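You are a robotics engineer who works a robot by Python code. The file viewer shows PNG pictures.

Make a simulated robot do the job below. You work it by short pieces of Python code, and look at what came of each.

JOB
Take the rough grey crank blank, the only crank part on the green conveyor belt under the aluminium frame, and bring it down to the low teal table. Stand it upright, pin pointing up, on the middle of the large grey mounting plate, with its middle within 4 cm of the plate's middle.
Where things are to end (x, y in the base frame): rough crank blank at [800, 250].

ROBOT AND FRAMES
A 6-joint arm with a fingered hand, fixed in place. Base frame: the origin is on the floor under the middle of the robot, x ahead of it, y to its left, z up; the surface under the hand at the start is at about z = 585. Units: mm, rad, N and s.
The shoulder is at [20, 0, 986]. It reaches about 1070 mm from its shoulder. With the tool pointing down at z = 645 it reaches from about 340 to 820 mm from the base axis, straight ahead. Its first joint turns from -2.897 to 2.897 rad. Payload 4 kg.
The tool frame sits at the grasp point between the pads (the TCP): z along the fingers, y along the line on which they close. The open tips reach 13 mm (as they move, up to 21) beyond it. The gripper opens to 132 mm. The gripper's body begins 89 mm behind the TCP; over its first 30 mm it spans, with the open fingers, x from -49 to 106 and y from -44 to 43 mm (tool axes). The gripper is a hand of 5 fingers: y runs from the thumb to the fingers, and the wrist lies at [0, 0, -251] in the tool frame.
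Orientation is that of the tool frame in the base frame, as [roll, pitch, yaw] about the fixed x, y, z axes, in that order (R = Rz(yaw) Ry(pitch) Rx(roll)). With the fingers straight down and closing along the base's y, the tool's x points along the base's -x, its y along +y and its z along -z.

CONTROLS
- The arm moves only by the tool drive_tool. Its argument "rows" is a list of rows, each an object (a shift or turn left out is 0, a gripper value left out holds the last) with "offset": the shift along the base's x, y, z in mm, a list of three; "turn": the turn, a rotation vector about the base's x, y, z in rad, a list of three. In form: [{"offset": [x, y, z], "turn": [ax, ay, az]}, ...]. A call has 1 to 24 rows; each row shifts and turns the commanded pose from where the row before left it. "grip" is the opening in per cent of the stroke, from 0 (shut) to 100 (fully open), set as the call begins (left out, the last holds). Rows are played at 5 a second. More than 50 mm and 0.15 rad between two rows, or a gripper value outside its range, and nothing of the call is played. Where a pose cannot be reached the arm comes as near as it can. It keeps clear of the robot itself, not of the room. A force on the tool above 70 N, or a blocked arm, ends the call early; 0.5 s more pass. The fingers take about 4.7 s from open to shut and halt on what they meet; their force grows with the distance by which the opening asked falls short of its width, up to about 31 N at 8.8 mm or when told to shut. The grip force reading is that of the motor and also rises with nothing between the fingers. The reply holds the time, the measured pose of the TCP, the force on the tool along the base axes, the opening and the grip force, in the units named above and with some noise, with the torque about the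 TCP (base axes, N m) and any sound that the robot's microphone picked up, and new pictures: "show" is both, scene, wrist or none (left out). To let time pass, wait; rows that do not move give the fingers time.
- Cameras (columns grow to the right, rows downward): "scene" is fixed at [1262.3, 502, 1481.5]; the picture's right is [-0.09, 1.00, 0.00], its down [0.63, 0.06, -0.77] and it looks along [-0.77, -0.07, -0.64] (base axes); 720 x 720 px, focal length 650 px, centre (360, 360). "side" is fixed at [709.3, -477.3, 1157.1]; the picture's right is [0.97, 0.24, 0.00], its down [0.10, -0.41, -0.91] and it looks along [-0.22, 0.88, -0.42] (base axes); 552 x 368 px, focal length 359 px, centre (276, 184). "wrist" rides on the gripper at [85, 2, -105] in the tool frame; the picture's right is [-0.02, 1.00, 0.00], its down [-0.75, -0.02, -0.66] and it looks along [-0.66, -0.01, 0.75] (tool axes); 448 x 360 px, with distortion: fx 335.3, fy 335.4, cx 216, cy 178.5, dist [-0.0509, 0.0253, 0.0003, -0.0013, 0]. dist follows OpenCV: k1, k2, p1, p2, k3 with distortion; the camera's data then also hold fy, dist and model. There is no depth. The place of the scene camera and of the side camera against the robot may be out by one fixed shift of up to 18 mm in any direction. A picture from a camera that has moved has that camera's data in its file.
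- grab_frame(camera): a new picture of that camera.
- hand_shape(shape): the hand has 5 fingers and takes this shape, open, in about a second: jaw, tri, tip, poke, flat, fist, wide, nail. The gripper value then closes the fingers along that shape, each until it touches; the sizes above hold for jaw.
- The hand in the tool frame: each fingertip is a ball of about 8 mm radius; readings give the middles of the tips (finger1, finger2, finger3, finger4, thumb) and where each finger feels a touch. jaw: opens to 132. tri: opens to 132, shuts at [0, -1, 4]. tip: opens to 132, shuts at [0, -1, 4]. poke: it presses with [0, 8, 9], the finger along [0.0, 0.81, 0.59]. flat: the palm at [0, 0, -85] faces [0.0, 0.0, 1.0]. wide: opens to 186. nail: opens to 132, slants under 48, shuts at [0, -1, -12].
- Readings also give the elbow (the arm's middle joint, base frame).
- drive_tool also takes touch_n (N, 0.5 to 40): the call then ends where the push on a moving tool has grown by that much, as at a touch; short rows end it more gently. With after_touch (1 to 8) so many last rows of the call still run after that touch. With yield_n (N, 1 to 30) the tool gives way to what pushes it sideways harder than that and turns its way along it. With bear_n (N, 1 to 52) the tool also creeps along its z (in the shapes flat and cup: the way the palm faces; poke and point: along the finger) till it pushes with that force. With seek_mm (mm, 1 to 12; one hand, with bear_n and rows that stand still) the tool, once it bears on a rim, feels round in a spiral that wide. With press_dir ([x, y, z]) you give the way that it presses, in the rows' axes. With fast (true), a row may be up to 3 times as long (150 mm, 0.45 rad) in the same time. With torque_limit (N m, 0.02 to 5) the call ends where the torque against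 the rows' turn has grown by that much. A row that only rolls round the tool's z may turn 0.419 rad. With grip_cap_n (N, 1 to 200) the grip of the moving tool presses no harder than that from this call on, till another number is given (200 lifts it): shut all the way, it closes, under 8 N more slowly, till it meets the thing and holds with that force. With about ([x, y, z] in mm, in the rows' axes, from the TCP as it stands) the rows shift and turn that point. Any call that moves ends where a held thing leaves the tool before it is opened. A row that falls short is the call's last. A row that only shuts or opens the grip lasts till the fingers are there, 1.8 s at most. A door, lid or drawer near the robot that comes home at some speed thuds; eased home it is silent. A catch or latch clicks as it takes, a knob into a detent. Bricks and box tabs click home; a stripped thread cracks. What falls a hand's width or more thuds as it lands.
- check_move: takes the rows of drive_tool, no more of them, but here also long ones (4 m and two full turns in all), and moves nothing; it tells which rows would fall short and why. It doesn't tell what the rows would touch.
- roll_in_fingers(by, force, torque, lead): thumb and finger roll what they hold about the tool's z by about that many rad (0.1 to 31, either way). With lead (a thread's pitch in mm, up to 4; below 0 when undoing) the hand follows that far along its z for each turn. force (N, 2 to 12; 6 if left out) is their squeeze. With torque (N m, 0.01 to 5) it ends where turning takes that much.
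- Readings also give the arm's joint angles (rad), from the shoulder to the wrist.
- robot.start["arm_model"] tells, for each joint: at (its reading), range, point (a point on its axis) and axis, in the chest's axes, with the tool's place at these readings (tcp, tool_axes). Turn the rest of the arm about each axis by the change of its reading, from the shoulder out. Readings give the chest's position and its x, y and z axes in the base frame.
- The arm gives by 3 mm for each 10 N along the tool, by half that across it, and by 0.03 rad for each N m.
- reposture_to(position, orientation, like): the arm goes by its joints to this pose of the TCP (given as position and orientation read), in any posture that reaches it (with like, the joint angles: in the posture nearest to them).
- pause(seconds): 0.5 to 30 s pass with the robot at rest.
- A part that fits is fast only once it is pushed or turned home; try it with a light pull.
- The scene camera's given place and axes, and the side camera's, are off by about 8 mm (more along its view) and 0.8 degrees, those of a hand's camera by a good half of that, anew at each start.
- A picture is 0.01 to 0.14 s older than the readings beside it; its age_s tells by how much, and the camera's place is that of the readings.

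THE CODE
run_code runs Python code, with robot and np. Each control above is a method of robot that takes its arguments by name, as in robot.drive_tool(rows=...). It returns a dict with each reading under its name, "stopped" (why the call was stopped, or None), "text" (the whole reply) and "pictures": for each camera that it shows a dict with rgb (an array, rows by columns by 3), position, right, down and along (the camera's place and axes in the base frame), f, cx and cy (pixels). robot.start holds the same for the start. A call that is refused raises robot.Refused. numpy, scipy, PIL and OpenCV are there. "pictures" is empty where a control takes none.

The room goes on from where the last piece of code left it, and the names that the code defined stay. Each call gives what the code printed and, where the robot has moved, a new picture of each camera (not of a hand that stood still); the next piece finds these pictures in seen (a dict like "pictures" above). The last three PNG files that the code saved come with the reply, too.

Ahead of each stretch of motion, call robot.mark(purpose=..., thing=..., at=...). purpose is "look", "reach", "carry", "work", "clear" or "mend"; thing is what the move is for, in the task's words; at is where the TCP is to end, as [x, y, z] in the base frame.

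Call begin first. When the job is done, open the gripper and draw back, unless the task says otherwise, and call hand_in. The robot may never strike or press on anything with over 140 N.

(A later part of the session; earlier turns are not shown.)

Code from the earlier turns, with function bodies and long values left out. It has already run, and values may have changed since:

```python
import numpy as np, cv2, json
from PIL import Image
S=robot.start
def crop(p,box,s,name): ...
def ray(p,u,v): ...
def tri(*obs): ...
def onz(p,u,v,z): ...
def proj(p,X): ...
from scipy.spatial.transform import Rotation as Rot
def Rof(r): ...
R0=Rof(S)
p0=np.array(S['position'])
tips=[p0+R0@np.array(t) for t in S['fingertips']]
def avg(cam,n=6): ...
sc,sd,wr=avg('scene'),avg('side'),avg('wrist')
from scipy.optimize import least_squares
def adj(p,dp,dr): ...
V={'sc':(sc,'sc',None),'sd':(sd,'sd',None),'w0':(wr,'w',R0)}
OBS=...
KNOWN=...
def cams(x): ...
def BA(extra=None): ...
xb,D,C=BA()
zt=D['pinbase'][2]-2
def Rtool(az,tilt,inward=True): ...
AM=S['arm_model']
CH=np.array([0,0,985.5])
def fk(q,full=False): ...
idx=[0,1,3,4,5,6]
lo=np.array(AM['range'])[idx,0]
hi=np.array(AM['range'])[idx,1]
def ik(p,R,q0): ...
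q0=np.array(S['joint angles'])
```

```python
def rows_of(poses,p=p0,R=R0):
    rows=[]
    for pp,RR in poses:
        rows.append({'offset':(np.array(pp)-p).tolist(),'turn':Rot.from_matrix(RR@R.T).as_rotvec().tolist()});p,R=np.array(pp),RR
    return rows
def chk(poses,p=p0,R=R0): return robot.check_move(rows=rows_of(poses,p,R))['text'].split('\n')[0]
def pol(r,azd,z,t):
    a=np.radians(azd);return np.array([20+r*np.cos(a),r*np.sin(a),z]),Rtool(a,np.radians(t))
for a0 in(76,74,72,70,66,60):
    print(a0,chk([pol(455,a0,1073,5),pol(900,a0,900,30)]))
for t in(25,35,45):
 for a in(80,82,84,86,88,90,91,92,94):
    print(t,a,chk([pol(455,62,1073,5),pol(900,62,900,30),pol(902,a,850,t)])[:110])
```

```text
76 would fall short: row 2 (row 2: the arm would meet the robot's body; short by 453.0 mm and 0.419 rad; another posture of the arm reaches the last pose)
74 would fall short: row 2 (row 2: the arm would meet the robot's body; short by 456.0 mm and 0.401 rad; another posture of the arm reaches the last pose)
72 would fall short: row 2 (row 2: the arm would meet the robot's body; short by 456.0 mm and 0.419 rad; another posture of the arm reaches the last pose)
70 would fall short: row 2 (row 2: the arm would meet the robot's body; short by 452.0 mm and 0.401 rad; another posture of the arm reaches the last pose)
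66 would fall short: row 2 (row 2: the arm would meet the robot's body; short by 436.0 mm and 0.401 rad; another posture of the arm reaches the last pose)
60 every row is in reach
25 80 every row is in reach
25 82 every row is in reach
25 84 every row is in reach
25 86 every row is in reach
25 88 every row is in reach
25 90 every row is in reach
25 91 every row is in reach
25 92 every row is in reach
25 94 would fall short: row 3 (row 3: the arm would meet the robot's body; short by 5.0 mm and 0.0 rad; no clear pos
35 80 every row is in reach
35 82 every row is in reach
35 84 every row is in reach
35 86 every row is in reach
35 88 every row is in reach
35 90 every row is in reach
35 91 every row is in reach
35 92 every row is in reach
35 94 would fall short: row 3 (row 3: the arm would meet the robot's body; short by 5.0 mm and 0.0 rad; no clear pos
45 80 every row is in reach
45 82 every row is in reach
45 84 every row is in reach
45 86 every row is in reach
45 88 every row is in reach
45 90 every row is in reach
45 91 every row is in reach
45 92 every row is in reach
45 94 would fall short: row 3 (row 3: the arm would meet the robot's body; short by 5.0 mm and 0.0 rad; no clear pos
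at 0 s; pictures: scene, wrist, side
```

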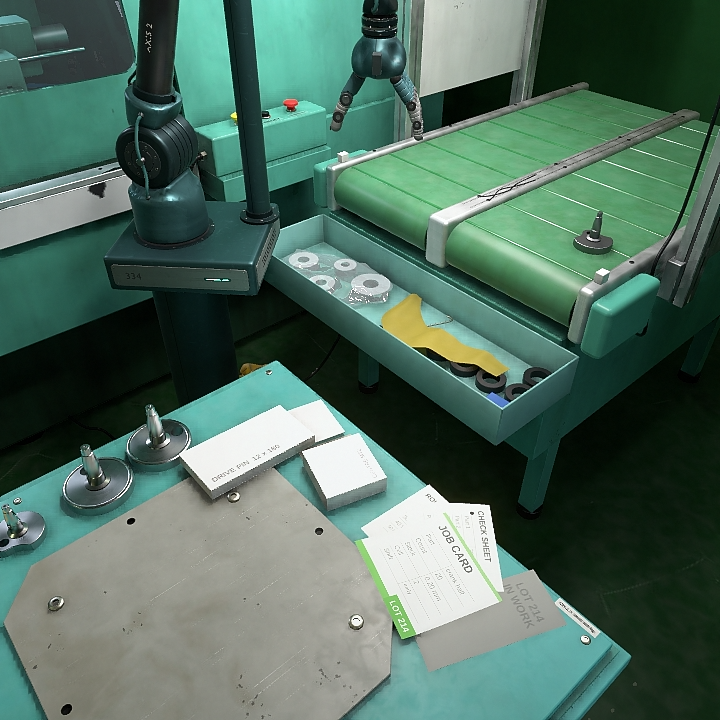

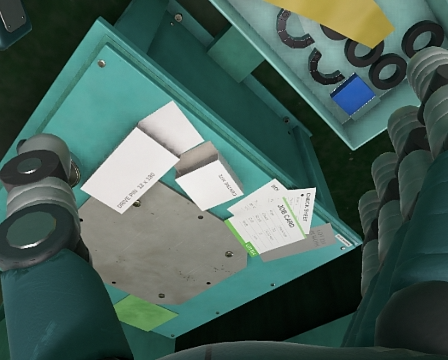

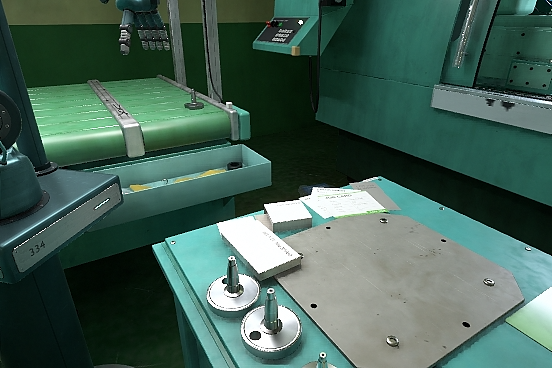

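```python
def vert(uvs_sc,uvs_sd):
    o1,d1=ray(C['sc'],*uvs_sc);o2,d2=ray(C['sd'],*uvs_sd)
    t=np.linalg.solve(np.column_stack([d1[:2],-d2[:2]]),(o2-o1)[:2]);return (o1+t[0]*d1).round(),(o2+t[1]*d2).round()
print('post',vert((697,225),(214,70)))
print('cable',vert((693,190),(207.5,60)),vert((670,240),(211,85)))
for q2 in(.2,.3,.4,.5,.6,.7,.8,.9,1.0,1.1):
    best=None
    for az in range(60,96,2):
        q=np.array([-np.radians(58),q2,0,1.817-(q2-.157)*1.0,0,1.0,0]);qa=q.copy();qa[1]=.157;qa[3]=1.817
        ps=[fk(qa),fk(q)]
        for a in np.linspace(58,az,5)[1:]:
            q[0]=-np.radians(a);ps.append(fk(q))
        if chk(ps).startswith('every'):best=az
        else:break
    print(q2,best)
```

```text
post (array([  29., 1090.,  870.]), array([  29., 1090.,  932.]))
cable (array([  12., 1067.,  936.]), array([  12., 1067.,  976.])) (array([  27., 1049.,  833.]), array([  27., 1049.,  873.]))
0.2 64
0.3 68
0.4 90
0.5 92
0.6 94
0.7 94
0.8 94
0.9 94
1.0 92
1.1 94
at 0 s; pictures: scene, wrist, side
```

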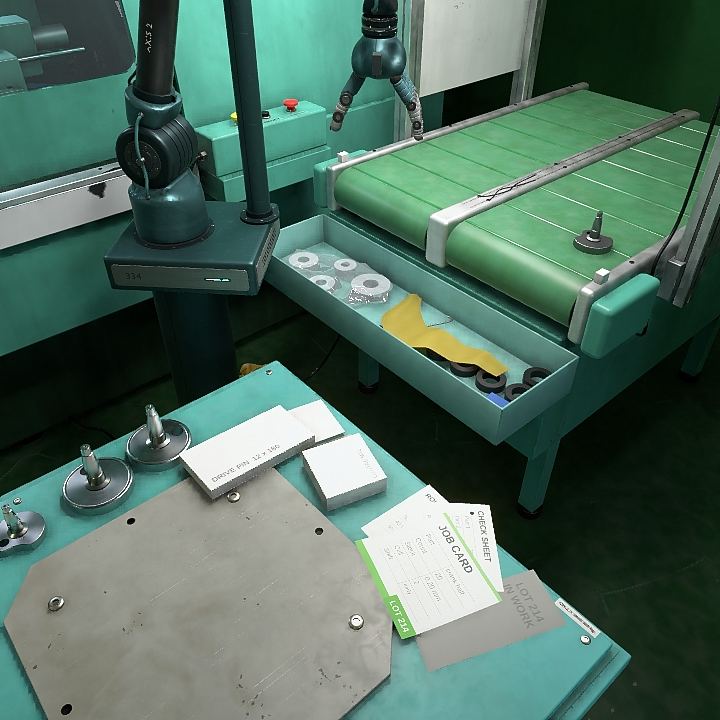

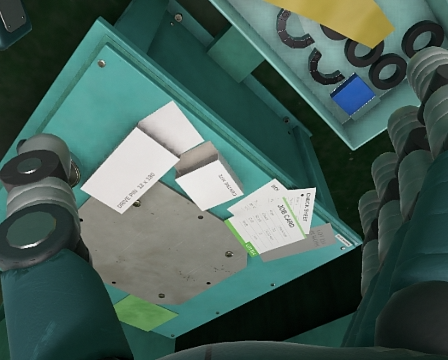

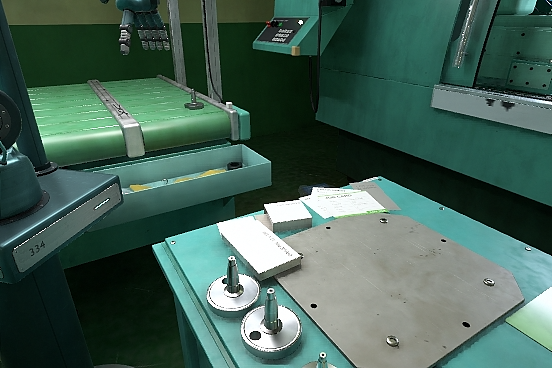

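```python
from scipy.interpolate import PchipInterpolator as PC
TILT=np.radians(26)
pin=np.array([9.5,902.]);azg=np.arctan2(pin[1],pin[0]-20)
Rg=Rtool(azg,TILT,False)
G=np.array([*pin,846.])-5*Rg[:,2]
pre=G-105*Rg[:,2]
qs=np.array([-1.58,1.1,0,.6,0,.9,1.5])
qg,e=ik(G,Rg,qs);qp,e2=ik(pre,Rg,qs);print(G,qg.round(2),e,pre,qp.round(2),e2)
def resample(f,step=42,rot=0.125,N=600,ease=True):
    ss=np.linspace(0,1,N);ps=[f(s) for s in ss]
    d=[0]+[max(np.linalg.norm(b[0]-a[0])/step,np.linalg.norm(Rot.from_matrix(b[1]@a[1].T).as_rotvec())/rot) for a,b in zip(ps,ps[1:])]
    c=np.cumsum(d);n=int(np.ceil(c[-1]+1.5));w=np.ones(n);w[0]=.55;w[-1]=.3;w[-2]=.7
    t=np.cumsum(w)/w.sum()*c[-1]
    return [f(s) for s in np.interp(t,c,ss)]
def appr(s):
    q=q0+(qp-q0)*s
    q[0]=-np.radians(PC([0,.2,.3,.42,.88,1],[79.6,62.5,61,64,89.5,-np.degrees(qp[0])])(s))
    u=float(PC([0,.16,.42,.8,1],[0,0,.36,.88,1])(s))
    for i in(1,3):q[i]=q0[i]+(qp[i]-q0[i])*u
    q[5]=q0[5]+(qp[5]-q0[5])*u
    return fk(q)
path=resample(appr,46,.135)
print(len(path))
for p,R in path:print(p.round(),R[:,2].round(2))
rows=rows_of(path);print(max(np.linalg.norm(r['offset']) for r in rows),max(np.linalg.norm(r['turn']) for r in rows))
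print(chk(path+[(G,Rg)]))
```

```text
[  9.52551322 899.80829276 850.49397023] [-1.58  1.17  0.    0.66 -0.    0.86  1.57] 9.93623178700303e-13 [ 10.06129088 853.78244068 944.86734509] [-1.58  0.93  0.    0.91 -0.    0.85  1.57] 4.06086016185664e-12
21
[ 120.  444. 1074.] [-0. -0. -1.]
[ 152.  436. 1074.] [-0. -0. -1.]
[ 181.  426. 1074.] [-0. -0. -1.]
[ 206.  416. 1074.] [-0. -0. -1.]
[ 226.  408. 1074.] [ 0.  0. -1.]
[ 248.  423. 1072.] [ 0.01  0.02 -1.  ]
[ 274.  457. 1066.] [ 0.03  0.06 -1.  ]
[ 289.  499. 1059.] [ 0.05  0.1  -0.99]
[ 292.  543. 1050.] [ 0.07  0.13 -0.99]
[ 285.  586. 1040.] [ 0.08  0.17 -0.98]
[ 270.  627. 1031.] [ 0.08  0.21 -0.97]
[ 247.  664. 1021.] [ 0.08  0.24 -0.97]
[ 221.  699. 1012.] [ 0.08  0.27 -0.96]
[ 190.  730. 1002.] [ 0.07  0.3  -0.95]
[157. 759. 992.] [ 0.06  0.33 -0.94]
[121. 784. 983.] [ 0.05  0.35 -0.93]
[ 83. 805. 973.] [ 0.03  0.38 -0.93]
[ 44. 825. 963.] [ 0.01  0.4  -0.92]
[ 19. 843. 952.] [-0.    0.42 -0.91]
[ 11. 851. 947.] [-0.    0.43 -0.9 ]
[ 10. 854. 945.] [-0.01  0.44 -0.9 ]
44.82113568140812 0.13156170911230555
would fall short: row 2, 3, 4, 5, 6, 7, 8, 9, 10, 11, 12, 13, 14, 15, 16, 17, 18, 19, 20, 21, 22 (row 2: the arm would meet the robot's body; short by 33.0 mm and 0.14 rad; another posture of the arm reaches the last pose)
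at 0 s; pictures: scene, wrist, side
```

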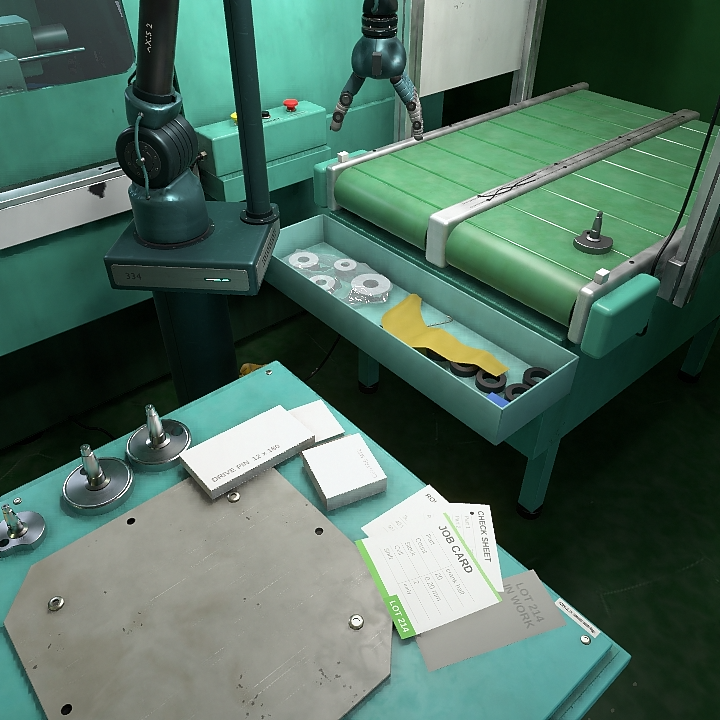

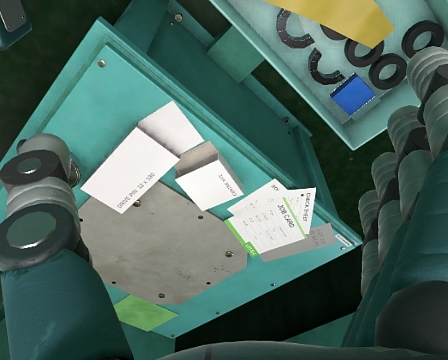

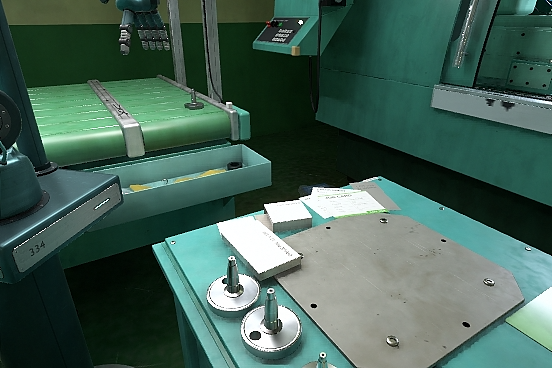

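```python
def qq(az,q2):
    q4=1.817-(q2-.157)*1.17
    return np.array([-np.radians(az),q2,0,q4,0,np.pi-q2-q4-max(0,(q2-.157))*.58,-.18])
import time
for az in(92,88,84,80,77,74,71,68,65,62,59):
    base=[fk(qq(79.6,0.0))]+[fk(qq(a,0.0)) for a in np.linspace(79.6,az,4)[1:]]
    a=None
    for q2 in np.arange(.06,.5,.02):
        if chk(base+[fk(qq(az,x)) for x in np.linspace(0,q2,5)[1:]]).startswith('every'):a=q2
        else:break
    base=[fk(qq(79.6,0.0)),fk(qq(68,0.0)),fk(qq(56,0.0)),fk(qq(56,.3)),fk(qq(56,.7))]+[fk(qq(x,.7)) for x in np.linspace(56,az,4)[1:]]
    b=None
    for q2 in np.arange(.5,.1,-.02):
        if chk(base+[fk(qq(az,x)) for x in np.linspace(.7,q2,5)[1:]]).startswith('every'):b=q2
        else:break
    print(az,a,b)
```

```text
92 None 0.5
88 None 0.3599999999999999
84 0.1 0.3599999999999999
80 0.16000000000000003 0.33999999999999986
77 0.16000000000000003 0.33999999999999986
74 0.14 0.33999999999999986
71 0.14 0.31999999999999984
68 0.16000000000000003 0.2999999999999998
65 0.4800000000000001 0.11999999999999966
62 0.4800000000000001 0.11999999999999966
59 0.4800000000000001 0.11999999999999966
at 0 s; pictures: scene, wrist, side
```

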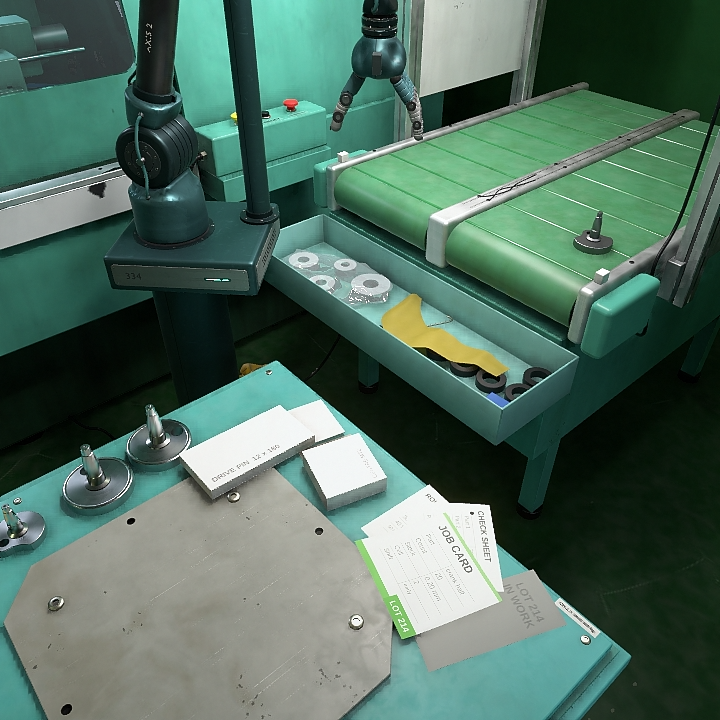

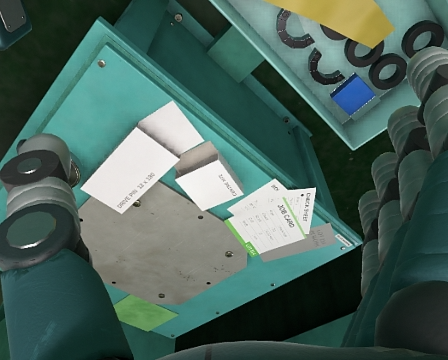

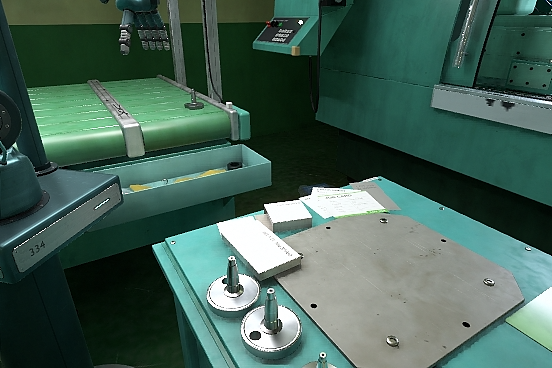

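```python
def appr(s):
    q=q0+(qp-q0)*s
    q[0]=-np.radians(PC([0,.2,.3,.44,.88,1],[79.6,62.5,60.5,64,89,-np.degrees(qp[0])])(s))
    u=float(PC([0,.06,.12,.2,.44,.8,1],[0,-.05,-.055,0,.36,.86,1])(s))
    for i in(1,3,5):q[i]=q0[i]+(qp[i]-q0[i])*u
    return fk(q)
path=resample(appr,46,.135)
c=chk(path+[(G,Rg)]);print(len(path),c)
cur=[p0.copy(),R0.copy()]
def go(poses,**kw):
    r=robot.drive_tool(rows=rows_of(poses,*cur),**kw)
    if r['stopped']: cur[:]=[np.array(r['position']),Rof(r)]
    else: cur[:]=[np.array(poses[-1][0]),poses[-1][1]]
    print(r['text']);return r
if c.startswith('every'):
    robot.mark(purpose='reach',thing='rough crank blank',at=pre.round().tolist())
    r=robot.hand_shape(shape='tri');print(r['text'])
    r=go(path,grip=48)
    print(pre,Rot.from_matrix(Rof(r)@Rg.T).as_rotvec())
```

```text
21 every row is in reach
clock: 0.9
position: [101.2, 447.8, 1073.4]
orientation: [-3.141, 0.001, 3.14]
contact_force: [-0.1, -0.7, 0.3]
wrist_torque: [0.04, -0.01, 0.02]
width: 132.0
finger_force: 0.0
shape: tri
fingertips: [[34.9, 99.5, -9.9], [12.0, 73.8, 5.0], [-12.0, 74.1, 5.0], [-35.2, 99.7, -9.9], [0.0, -75.2, 3.3]]
joint angles: [-1.389, 0.157, 0.0, 1.817, 0.0, 1.168, -0.182]
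elbow: [41.3, 109.3, 1430.1]
chest position: [-0.5, 0.2, 985.3]
chest axes: [[1.0, 0.0, 0.0], [0.0, 1.0, 0.0], [0.0, 0.0, 1.0]]
clock: 5.5
position: [10.5, 853.4, 944.3]
orientation: [3.139, -0.45, 1.585]
contact_force: [0.4, -0.2, -0.2]
wrist_torque: [0.0, 0.0, -0.02]
width: 63.4
finger_force: 0.0
shape: tri
fingertips: [[34.4, 103.2, -13.0], [12.2, 38.0, 4.9], [-12.3, 38.2, 5.2], [-35.0, 103.1, -13.0], [-0.3, -42.1, 3.0]]
joint angles: [-1.583, 0.93, 0.0, 0.904, 0.002, 0.857, 1.567]
elbow: [15.9, 389.1, 1226.3]
joints allow a turn about the tool's z of: [1.396, -4.538]
chest position: [-0.5, 0.2, 985.3]
chest axes: [[1.0, 0.0, 0.0], [0.0, 1.0, 0.0], [0.0, 0.0, 1.0]]
[ 10.06129088 853.78244068 944.86734509] [-0.00375515 -0.00238113  0.00143126]
at 6 s; pictures: scene, wrist, side
```

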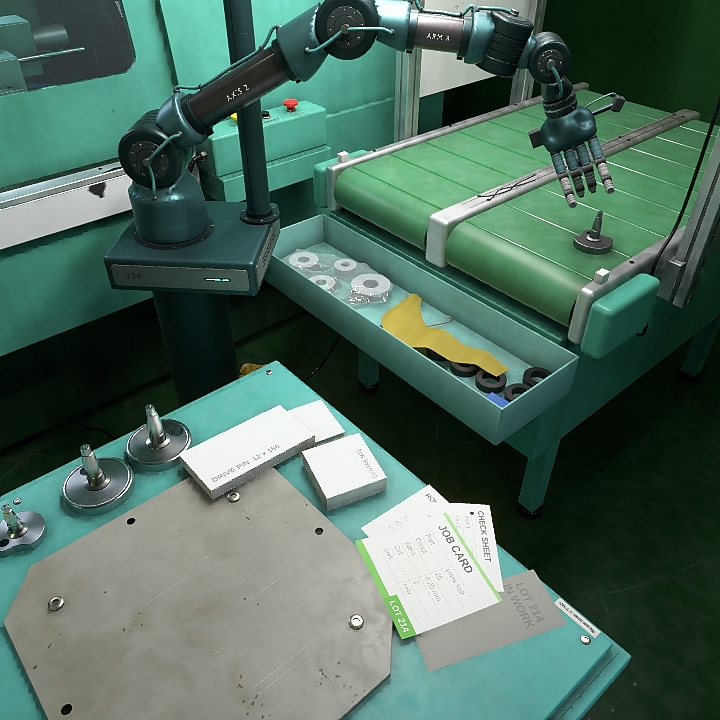

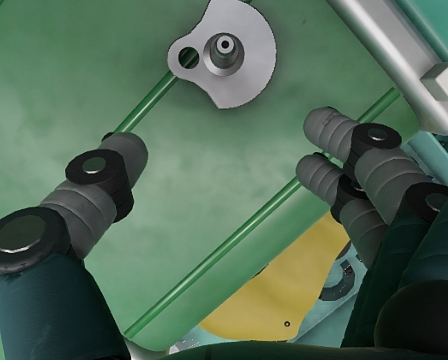

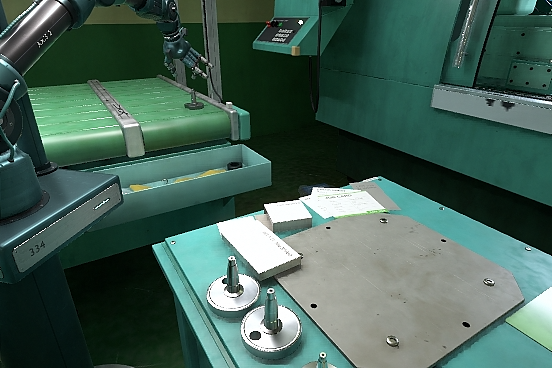

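```python
r1=r;w1=seen['wrist'];sc1=seen['scene'];sd1=seen['side'];R1=Rof(r1);p1=np.array(r1['position'])
print({a:b for a,b in w1.items() if a!='rgb'})
T1=[p1+R1@np.array(t) for t in r1['fingertips']]
for t in T1:print(t.round(1),proj(C['sc'],t),proj(C['sd'],t),proj(w1,t))
print(onz(w1,225.5,45,880),onz(w1,224,54,821))
crop(w1,(150,0,300,120),7,'a.png')
crop(sc1,(540,140,640,270),8,'b.png')
crop(w1,(0,0,448,360),3,'c.png')
```

```text
{'position': array([  10.5,  885.8, 1076.7]), 'right': array([ 1.    , -0.0062, -0.0065]), 'down': array([-0.0042, -0.9641,  0.2654]), 'along': array([-0.008 , -0.2653, -0.9641]), 'f': 335.3, 'cx': 216.0, 'cy': 178.5, 'fy': 335.4, 'dist': array([-0.0509,  0.0253,  0.0003, -0.0013,  0.    ]), 'model': 'radial', 'age_s': 0.05}
[113.3 880.1 971.2] [611.8 191.7] [212.2  67.3] [544.9 105.7]
[ 48.3 867.  945.3] [594.3 189.6] [195.9  74.1] [314.4 135.6]
[ 48.8 845.1 934.4] [581.6 194.5] [193.9  77.8] [305.3 181.5]
[114.1 817.6 941. ] [573.7 205.8] [206.4  77.8] [448.1 243.5]
[-31.6 853.9 941.4] [579.6 174.3] [175.9  74.9] [117.5 166.6]
[ 14.6 908.1 880. ] [ 14.8 908.6 821. ]
at 6 s; pictures: a.png, b.png, c.png
```

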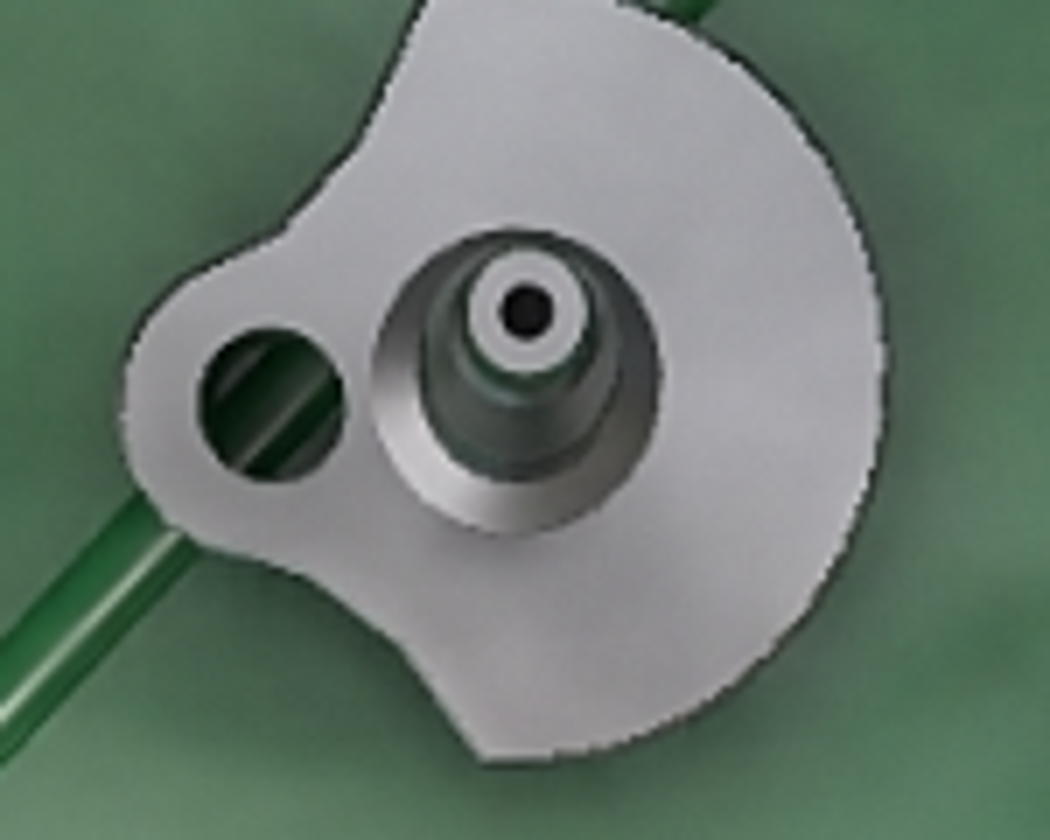

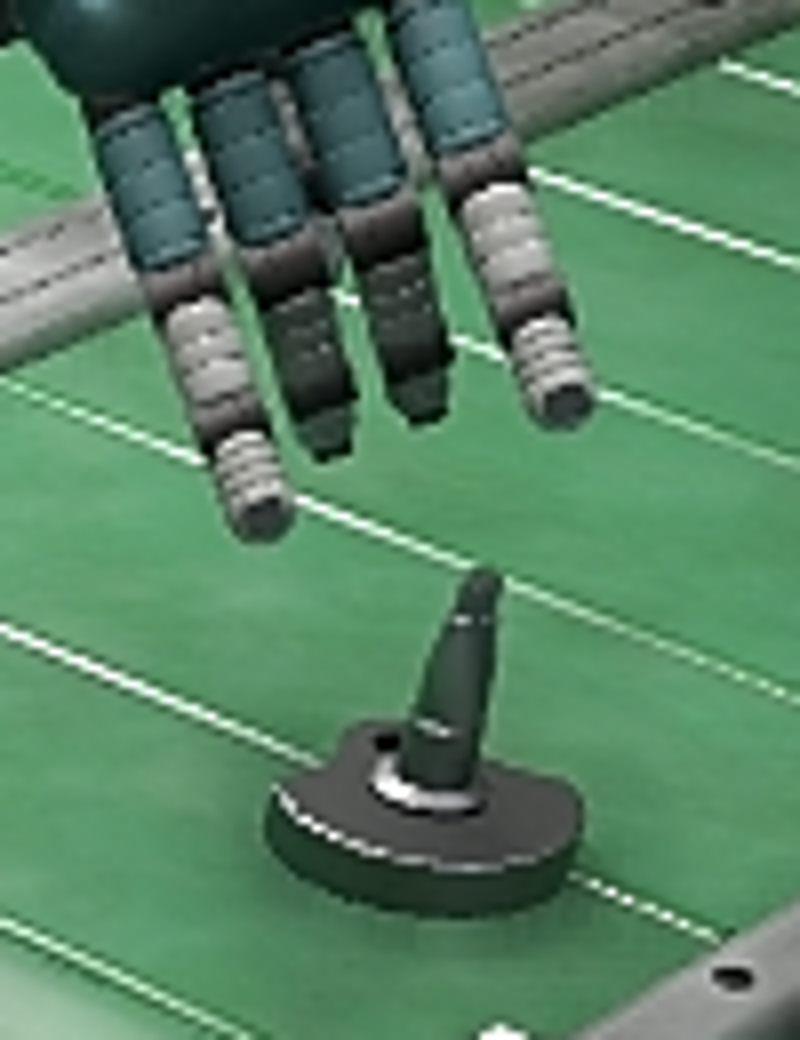

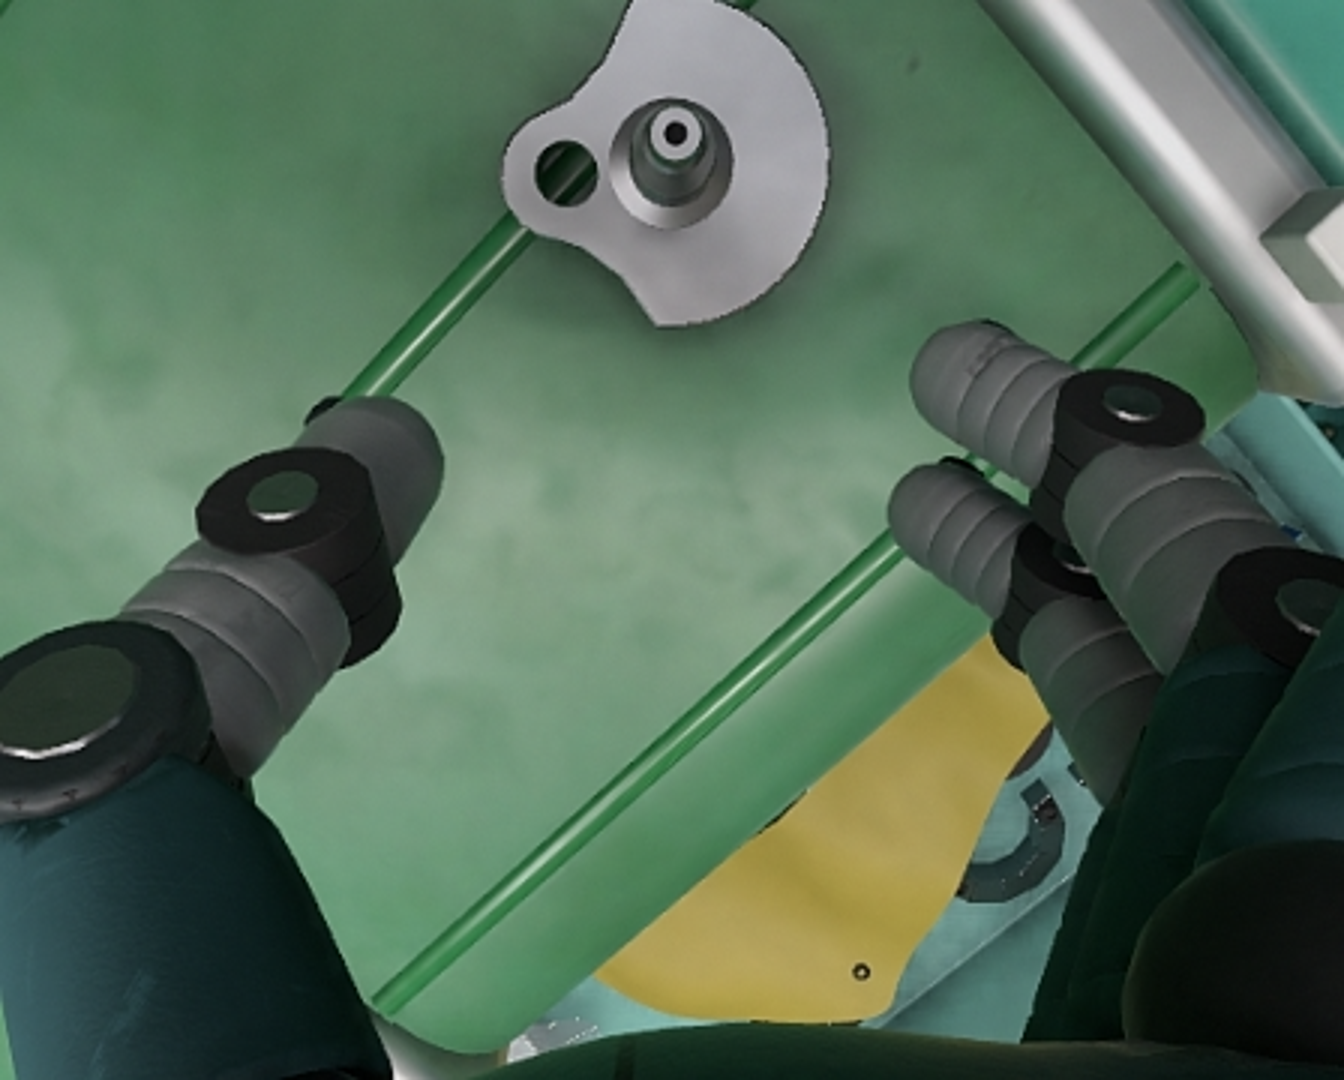

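```python
V['w1']=(w1,'w',R1)
OBS['tip']['w1']=(150+527/7,311/7);OBS['pinbase']['w1']=(150+518/7,382/7)
OBS['hole']={'sc':(550+344/9,190+385/9),'w1':(150+272/7,405/7)}
KNOWN+=[('sc',T1[0],(610.1,189.8)),('sc',T1[3],(572.5,204)),('sc',T1[1],(592.3,188.7)),('sc',T1[2],(580.6,193.3))]
KNOWN+=[('w1',T1[1],(321.7,125.3)),('w1',T1[2],(312,170.7)),('w1',T1[4],(126,154.5))]*2
xb,D,C=BA()
for t in T1:print(proj(C['sc'],t),proj(C['w1'],t))
im=cv2.resize(w1['rgb'],None,fx=3,fy=3,interpolation=cv2.INTER_CUBIC)
for t,rr in zip(T1,[8,8,8,8,9]):
    u=proj(C['w1'],t)*3;dd=(t-C['w1']['position'])@C['w1']['along'];cv2.circle(im,tuple(int(a) for a in u),int(3*335*rr/dd),(255,0,0),1)
Image.fromarray(im).save('c.png')
```

```text
cost 16.887229238607375 cam [ 5.064  4.162  5.631  0.002  0.001 -0.011 -3.308 -3.004 -4.088 -0.008 -0.004 -0.004 -2.934 -2.949 -3.174  0.002 -0.002 -0.     3.123  2.058  2.743]
tip [ 11.4 904.6 876.7] [0.8 0.9 1.8]
pinbase [ 11.5 904.3 818.8] [1. 1. 2.]
cube [175.7 886.1 834.6] [3.6 2.1 2.6]
bolt1 [796.2 466.6 618.2] [2.6 2.5 3.2]
bolt2 [803.   30.7 618.7] [3.3 2.8 3.5]
bolt3 [589.6 242.9 616.3] [2.7 2.2 2.9]
bolt4 [1018.6  248.7  618.5] [3.7 3.5 4.2]
h1 [645.6 394.5 614.1] [2.5 2.2 2.8]
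h2 [650.9  87.  614.2] [2.9 2.5 3. ]
h3 [942.8 107.2 616.2] [3.4 3.  3.7]
h4 [950.  404.3 615.2] [3.5 3.4 4. ]
ts1 [249.3 237.  602.3] [2.1 1.8 2.4]
ts2 [789.9 790.1 606.5] [2.4 2.7 3.4]
ts3 [978.9 609.3 605.6] [3.7 3.8 4.3]
ts4 [1159.6  429.3  608. ] [4.2 4.1 4.7]
tray [397.2 699.5 673.9] [1.8 1.7 2.2]
box [599.7 210.  639.7] [2.6 2.2 2.7]
hole [-14.9 901.3 815.6] [1.2 1.  2.3]
[610.1 190.4] [554.1  92.1]
[592.7 188.2] [321.9 124.3]
[580.1 193.2] [312.  171.2]
[572.3 204.5] [454.3 233.6]
[578.1 173. ] [125.3 155.4]
at 6 s; pictures: c.png
```

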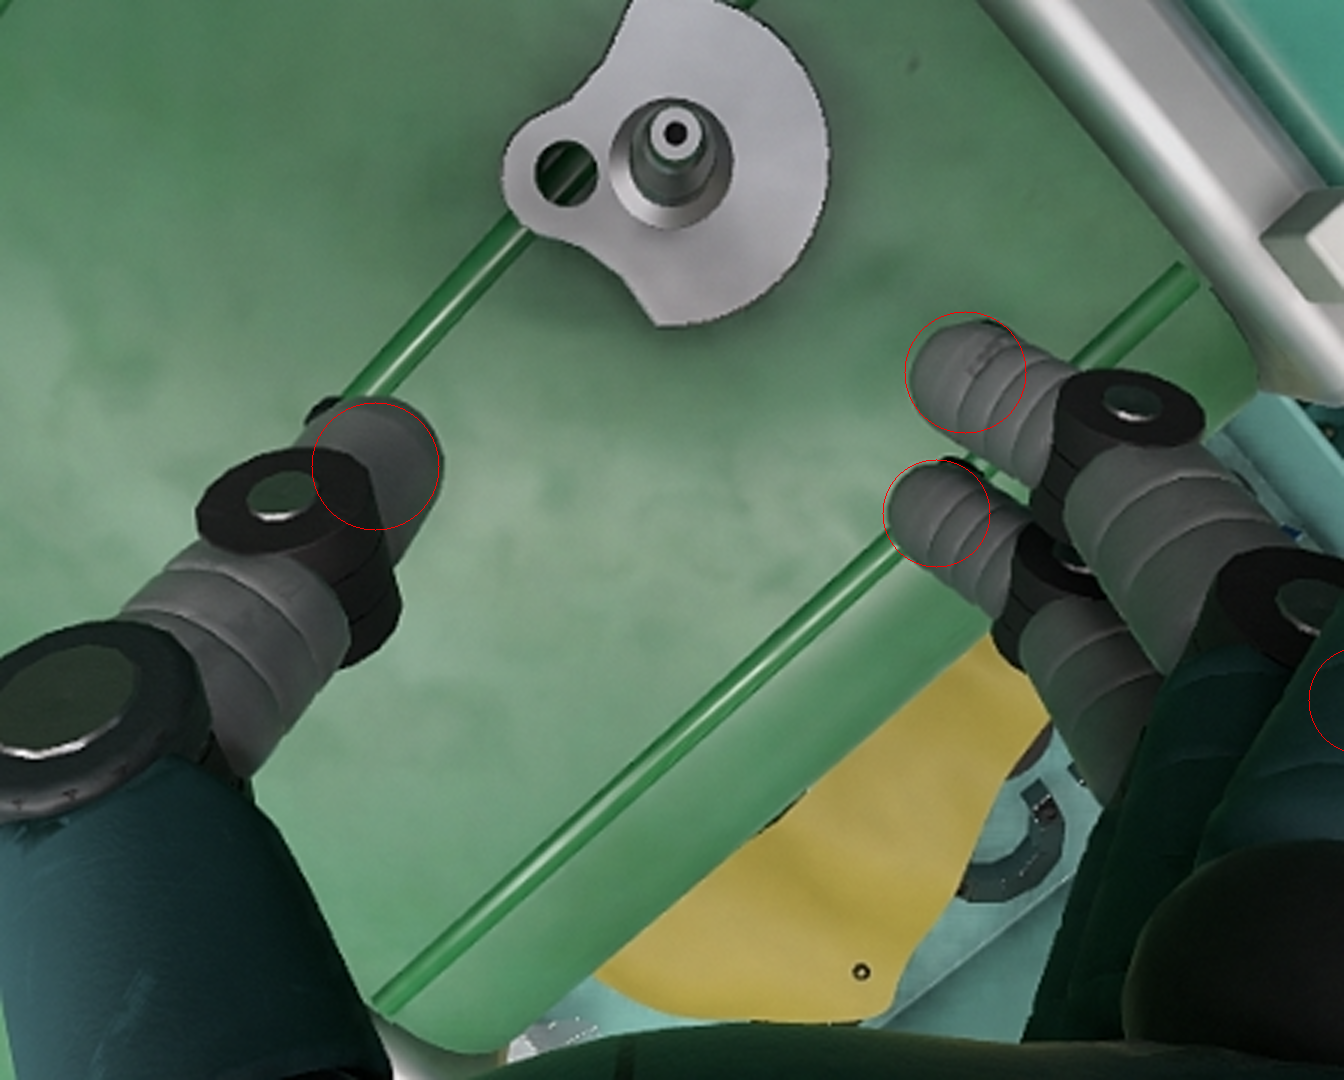

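```python
pin=np.array([11.4,904.5])
G=np.array([*pin,832.])-Rg@np.array([0,1.4,4.6])
near=G-8*Rg[:,2]
robot.mark(purpose='reach',thing='rough crank blank',at=G.round().tolist())
a=cur[0].copy()
ps=[(a+(near-a)*s,Rg) for s in(.12,.32,.54,.74,.88,.96,1)]
c=chk(ps+[(G,Rg)],*cur);print(G,c)
if c.startswith('every'):r=go(ps)
```

```text
[ 10.02356701 902.46733332 836.13445261] every row is in reach
clock: 7.4
position: [9.8, 898.0, 843.7]
orientation: [3.141, -0.451, 1.588]
contact_force: [-4.1, -0.3, 0.6]
wrist_torque: [0.0, 0.01, 0.05]
width: 61.7
finger_force: 0.0
shape: tri
fingertips: [[34.4, 103.2, -13.0], [12.2, 38.0, 4.9], [-12.3, 38.2, 5.2], [-35.0, 103.1, -13.0], [0.4, -41.1, 3.4]]
touch: [-, -, -, -, [2.4, -33.1, 3.5]]
joint angles: [-1.581, 1.169, 0.0, 0.672, -0.007, 0.85, 1.569]
elbow: [15.5, 432.4, 1124.6]
joints allow a turn about the tool's z of: [1.396, -4.538]
chest position: [-0.6, 0.2, 985.3]
chest axes: [[1.0, 0.0, 0.0001], [0.0, 1.0, 0.0], [-0.0001, 0.0, 1.0]]
at 7 s; pictures: scene, wrist, side
```

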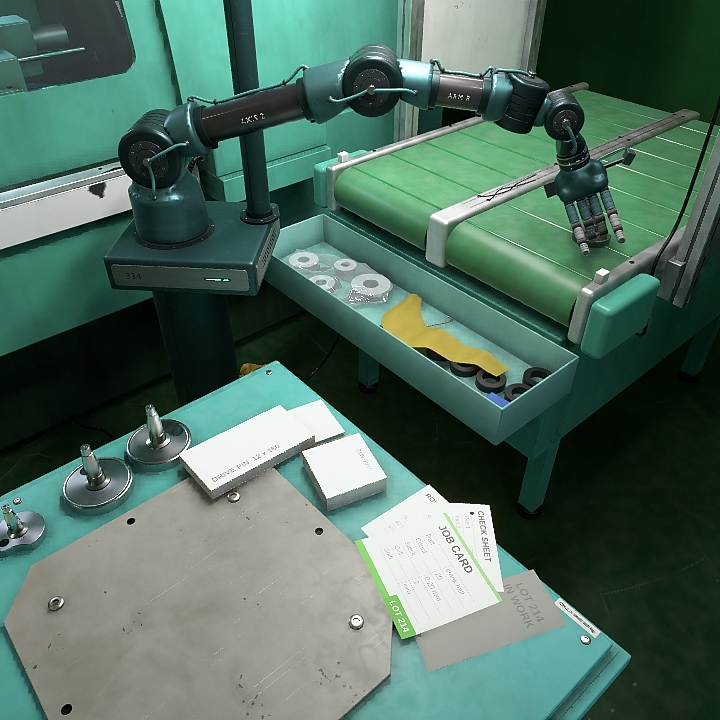

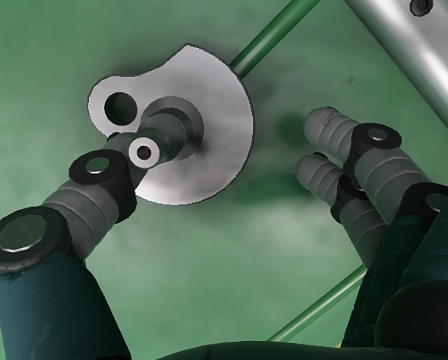

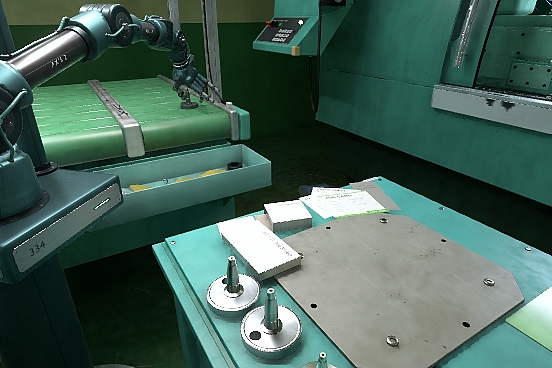

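```python
r2=r;w2=seen['wrist'];sc2=seen['scene'];sd2=seen['side']
g=robot.grab_frame(camera='wrist');print(g['text'])
w3=g['pictures']['wrist']
def pair(ps,box,s,name):
    ims=[np.array(Image.fromarray(p['rgb']).crop(box).resize(((box[2]-box[0])*s,(box[3]-box[1])*s),Image.BICUBIC)) for p in ps]
    Image.fromarray(np.hstack(ims)).save(name)
pair([sc1,sc2],(530,170,660,300),6,'a.png')
pair([sd1,sd2],(160,60,230,130),10,'b.png')
pair([w2,w3],(0,0,448,360),2,'c.png')
```

```text
taken
at 8 s; pictures: a.png, b.png, c.png
```

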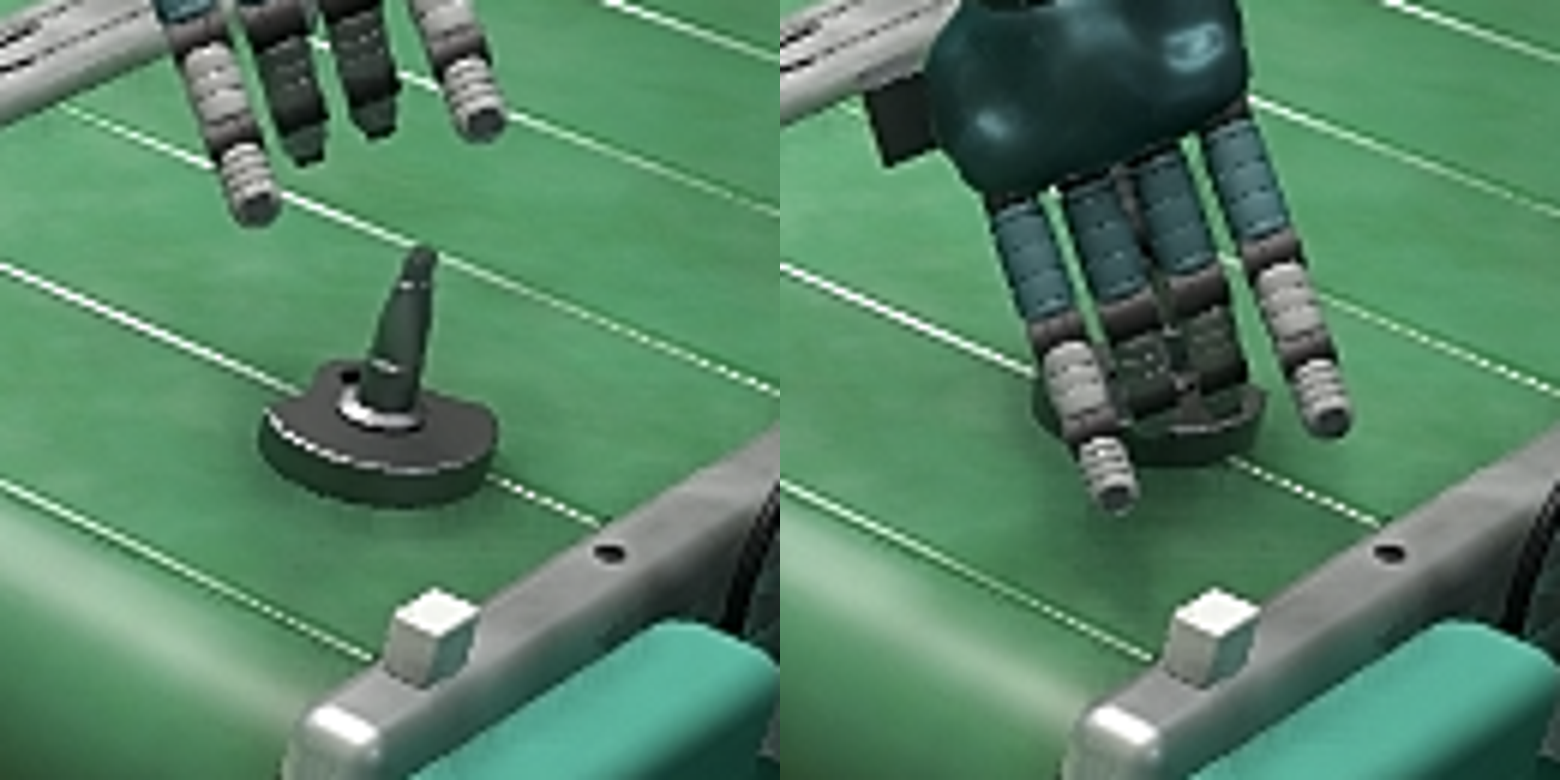

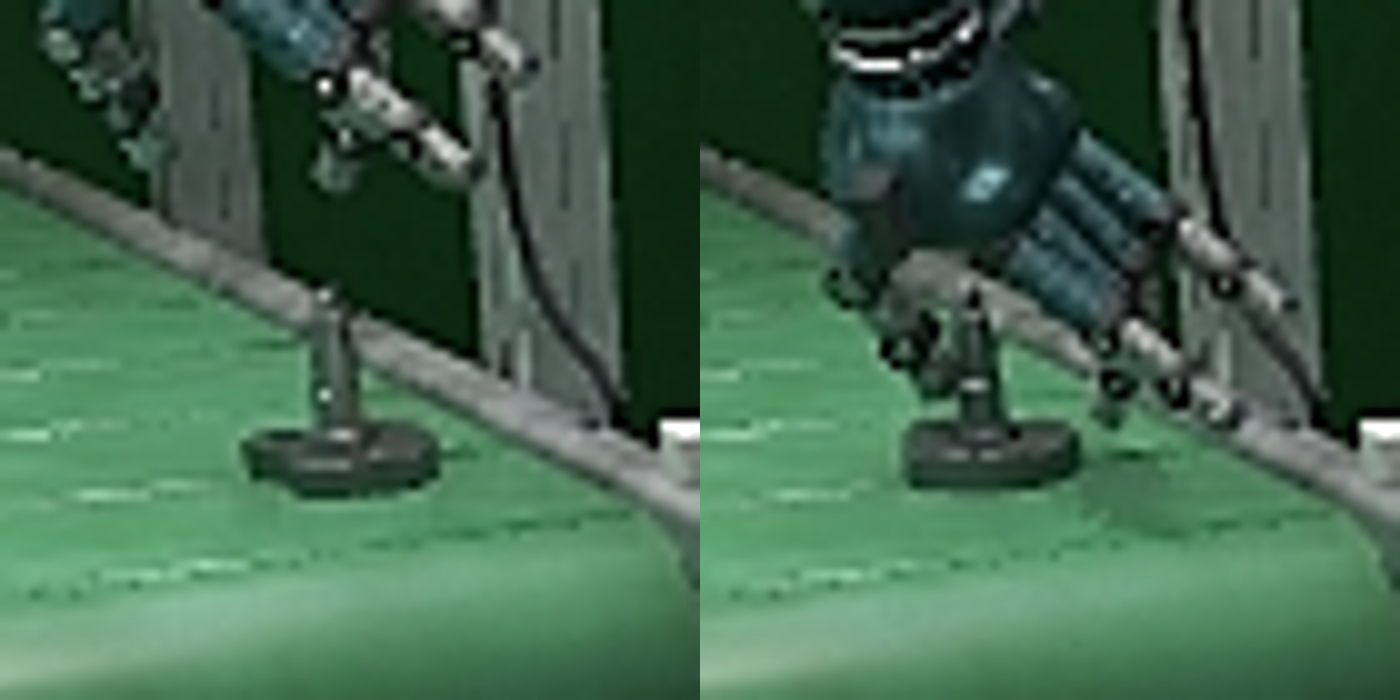

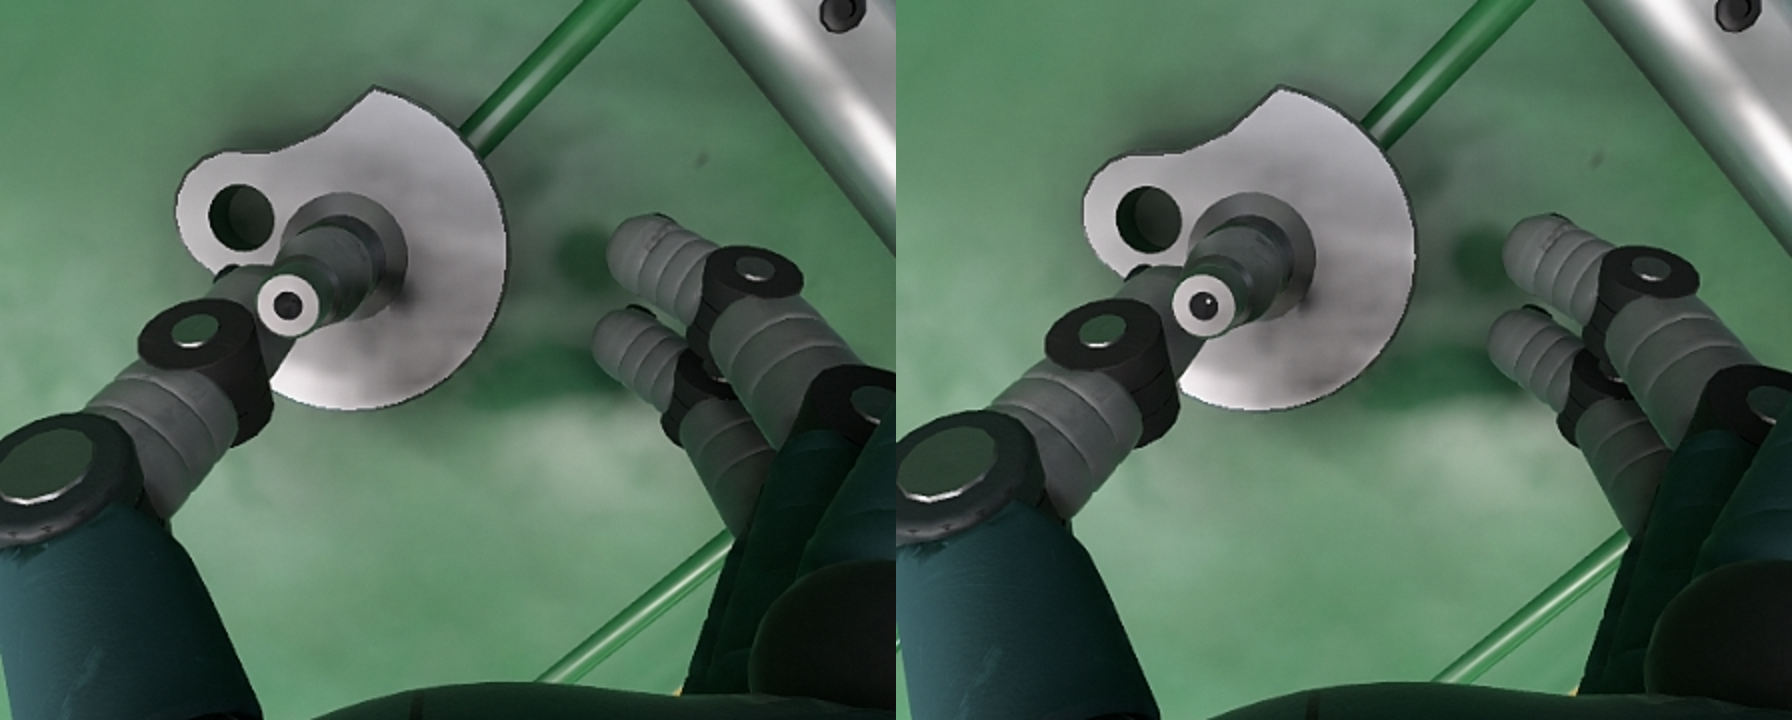

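```python
r=robot.pause(seconds=0.5);print(r['text']);r4=r
w4=robot.grab_frame(camera='wrist')['pictures']['wrist']
sc4=robot.grab_frame(camera='scene')['pictures']['scene']
def wadj(w,R): return adj(w,R@xb[12:15],R@xb[15:18])
for w,uvt,uvb in((w2,(144,152.7),(171.5,128)),(w3,(154,153),(177.5,128))):
    c=wadj(w,Rof(r));print(w['position'],w['age_s'],onz(c,*uvt,876.7),onz(c,*uvb,816))
crop(w4,(0,0,448,360),3,'c.png')
crop(sc4,(100,0,400,260),4,'a.png')
```

```text
clock: 8.3
position: [10.2, 897.9, 843.6]
orientation: [3.139, -0.451, 1.588]
contact_force: [-1.7, -0.9, 0.1]
mean force: [-2.49, -0.57, 0.2]
wrist_torque: [0.02, 0.0, 0.04]
width: 58.7
finger_force: 0.1
shape: tri
fingertips: [[34.4, 103.2, -13.0], [12.2, 38.0, 4.9], [-12.3, 38.2, 5.2], [-35.0, 103.1, -13.0], [-0.4, -37.9, 2.4]]
touch: [-, -, -, -, [2.1, -30.7, 5.5]]
joint angles: [-1.583, 1.168, 0.0, 0.674, -0.002, 0.848, 1.566]
elbow: [16.4, 436.9, 1127.1]
chest position: [-0.5, 0.2, 985.3]
chest axes: [[1.0, 0.0, 0.0], [0.0, 1.0, 0.0], [0.0, 0.0, 1.0]]
[ 10.5 929.4 975.8] 0.028 [-15.6 905.6 876.7] [-15.7 905.9 816. ]
[ 10.4 929.4 975.5] 0.029 [-12.4 905.6 876.7] [-12.6 905.9 816. ]
at 8 s; pictures: scene, wrist, side, c.png, a.png
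```

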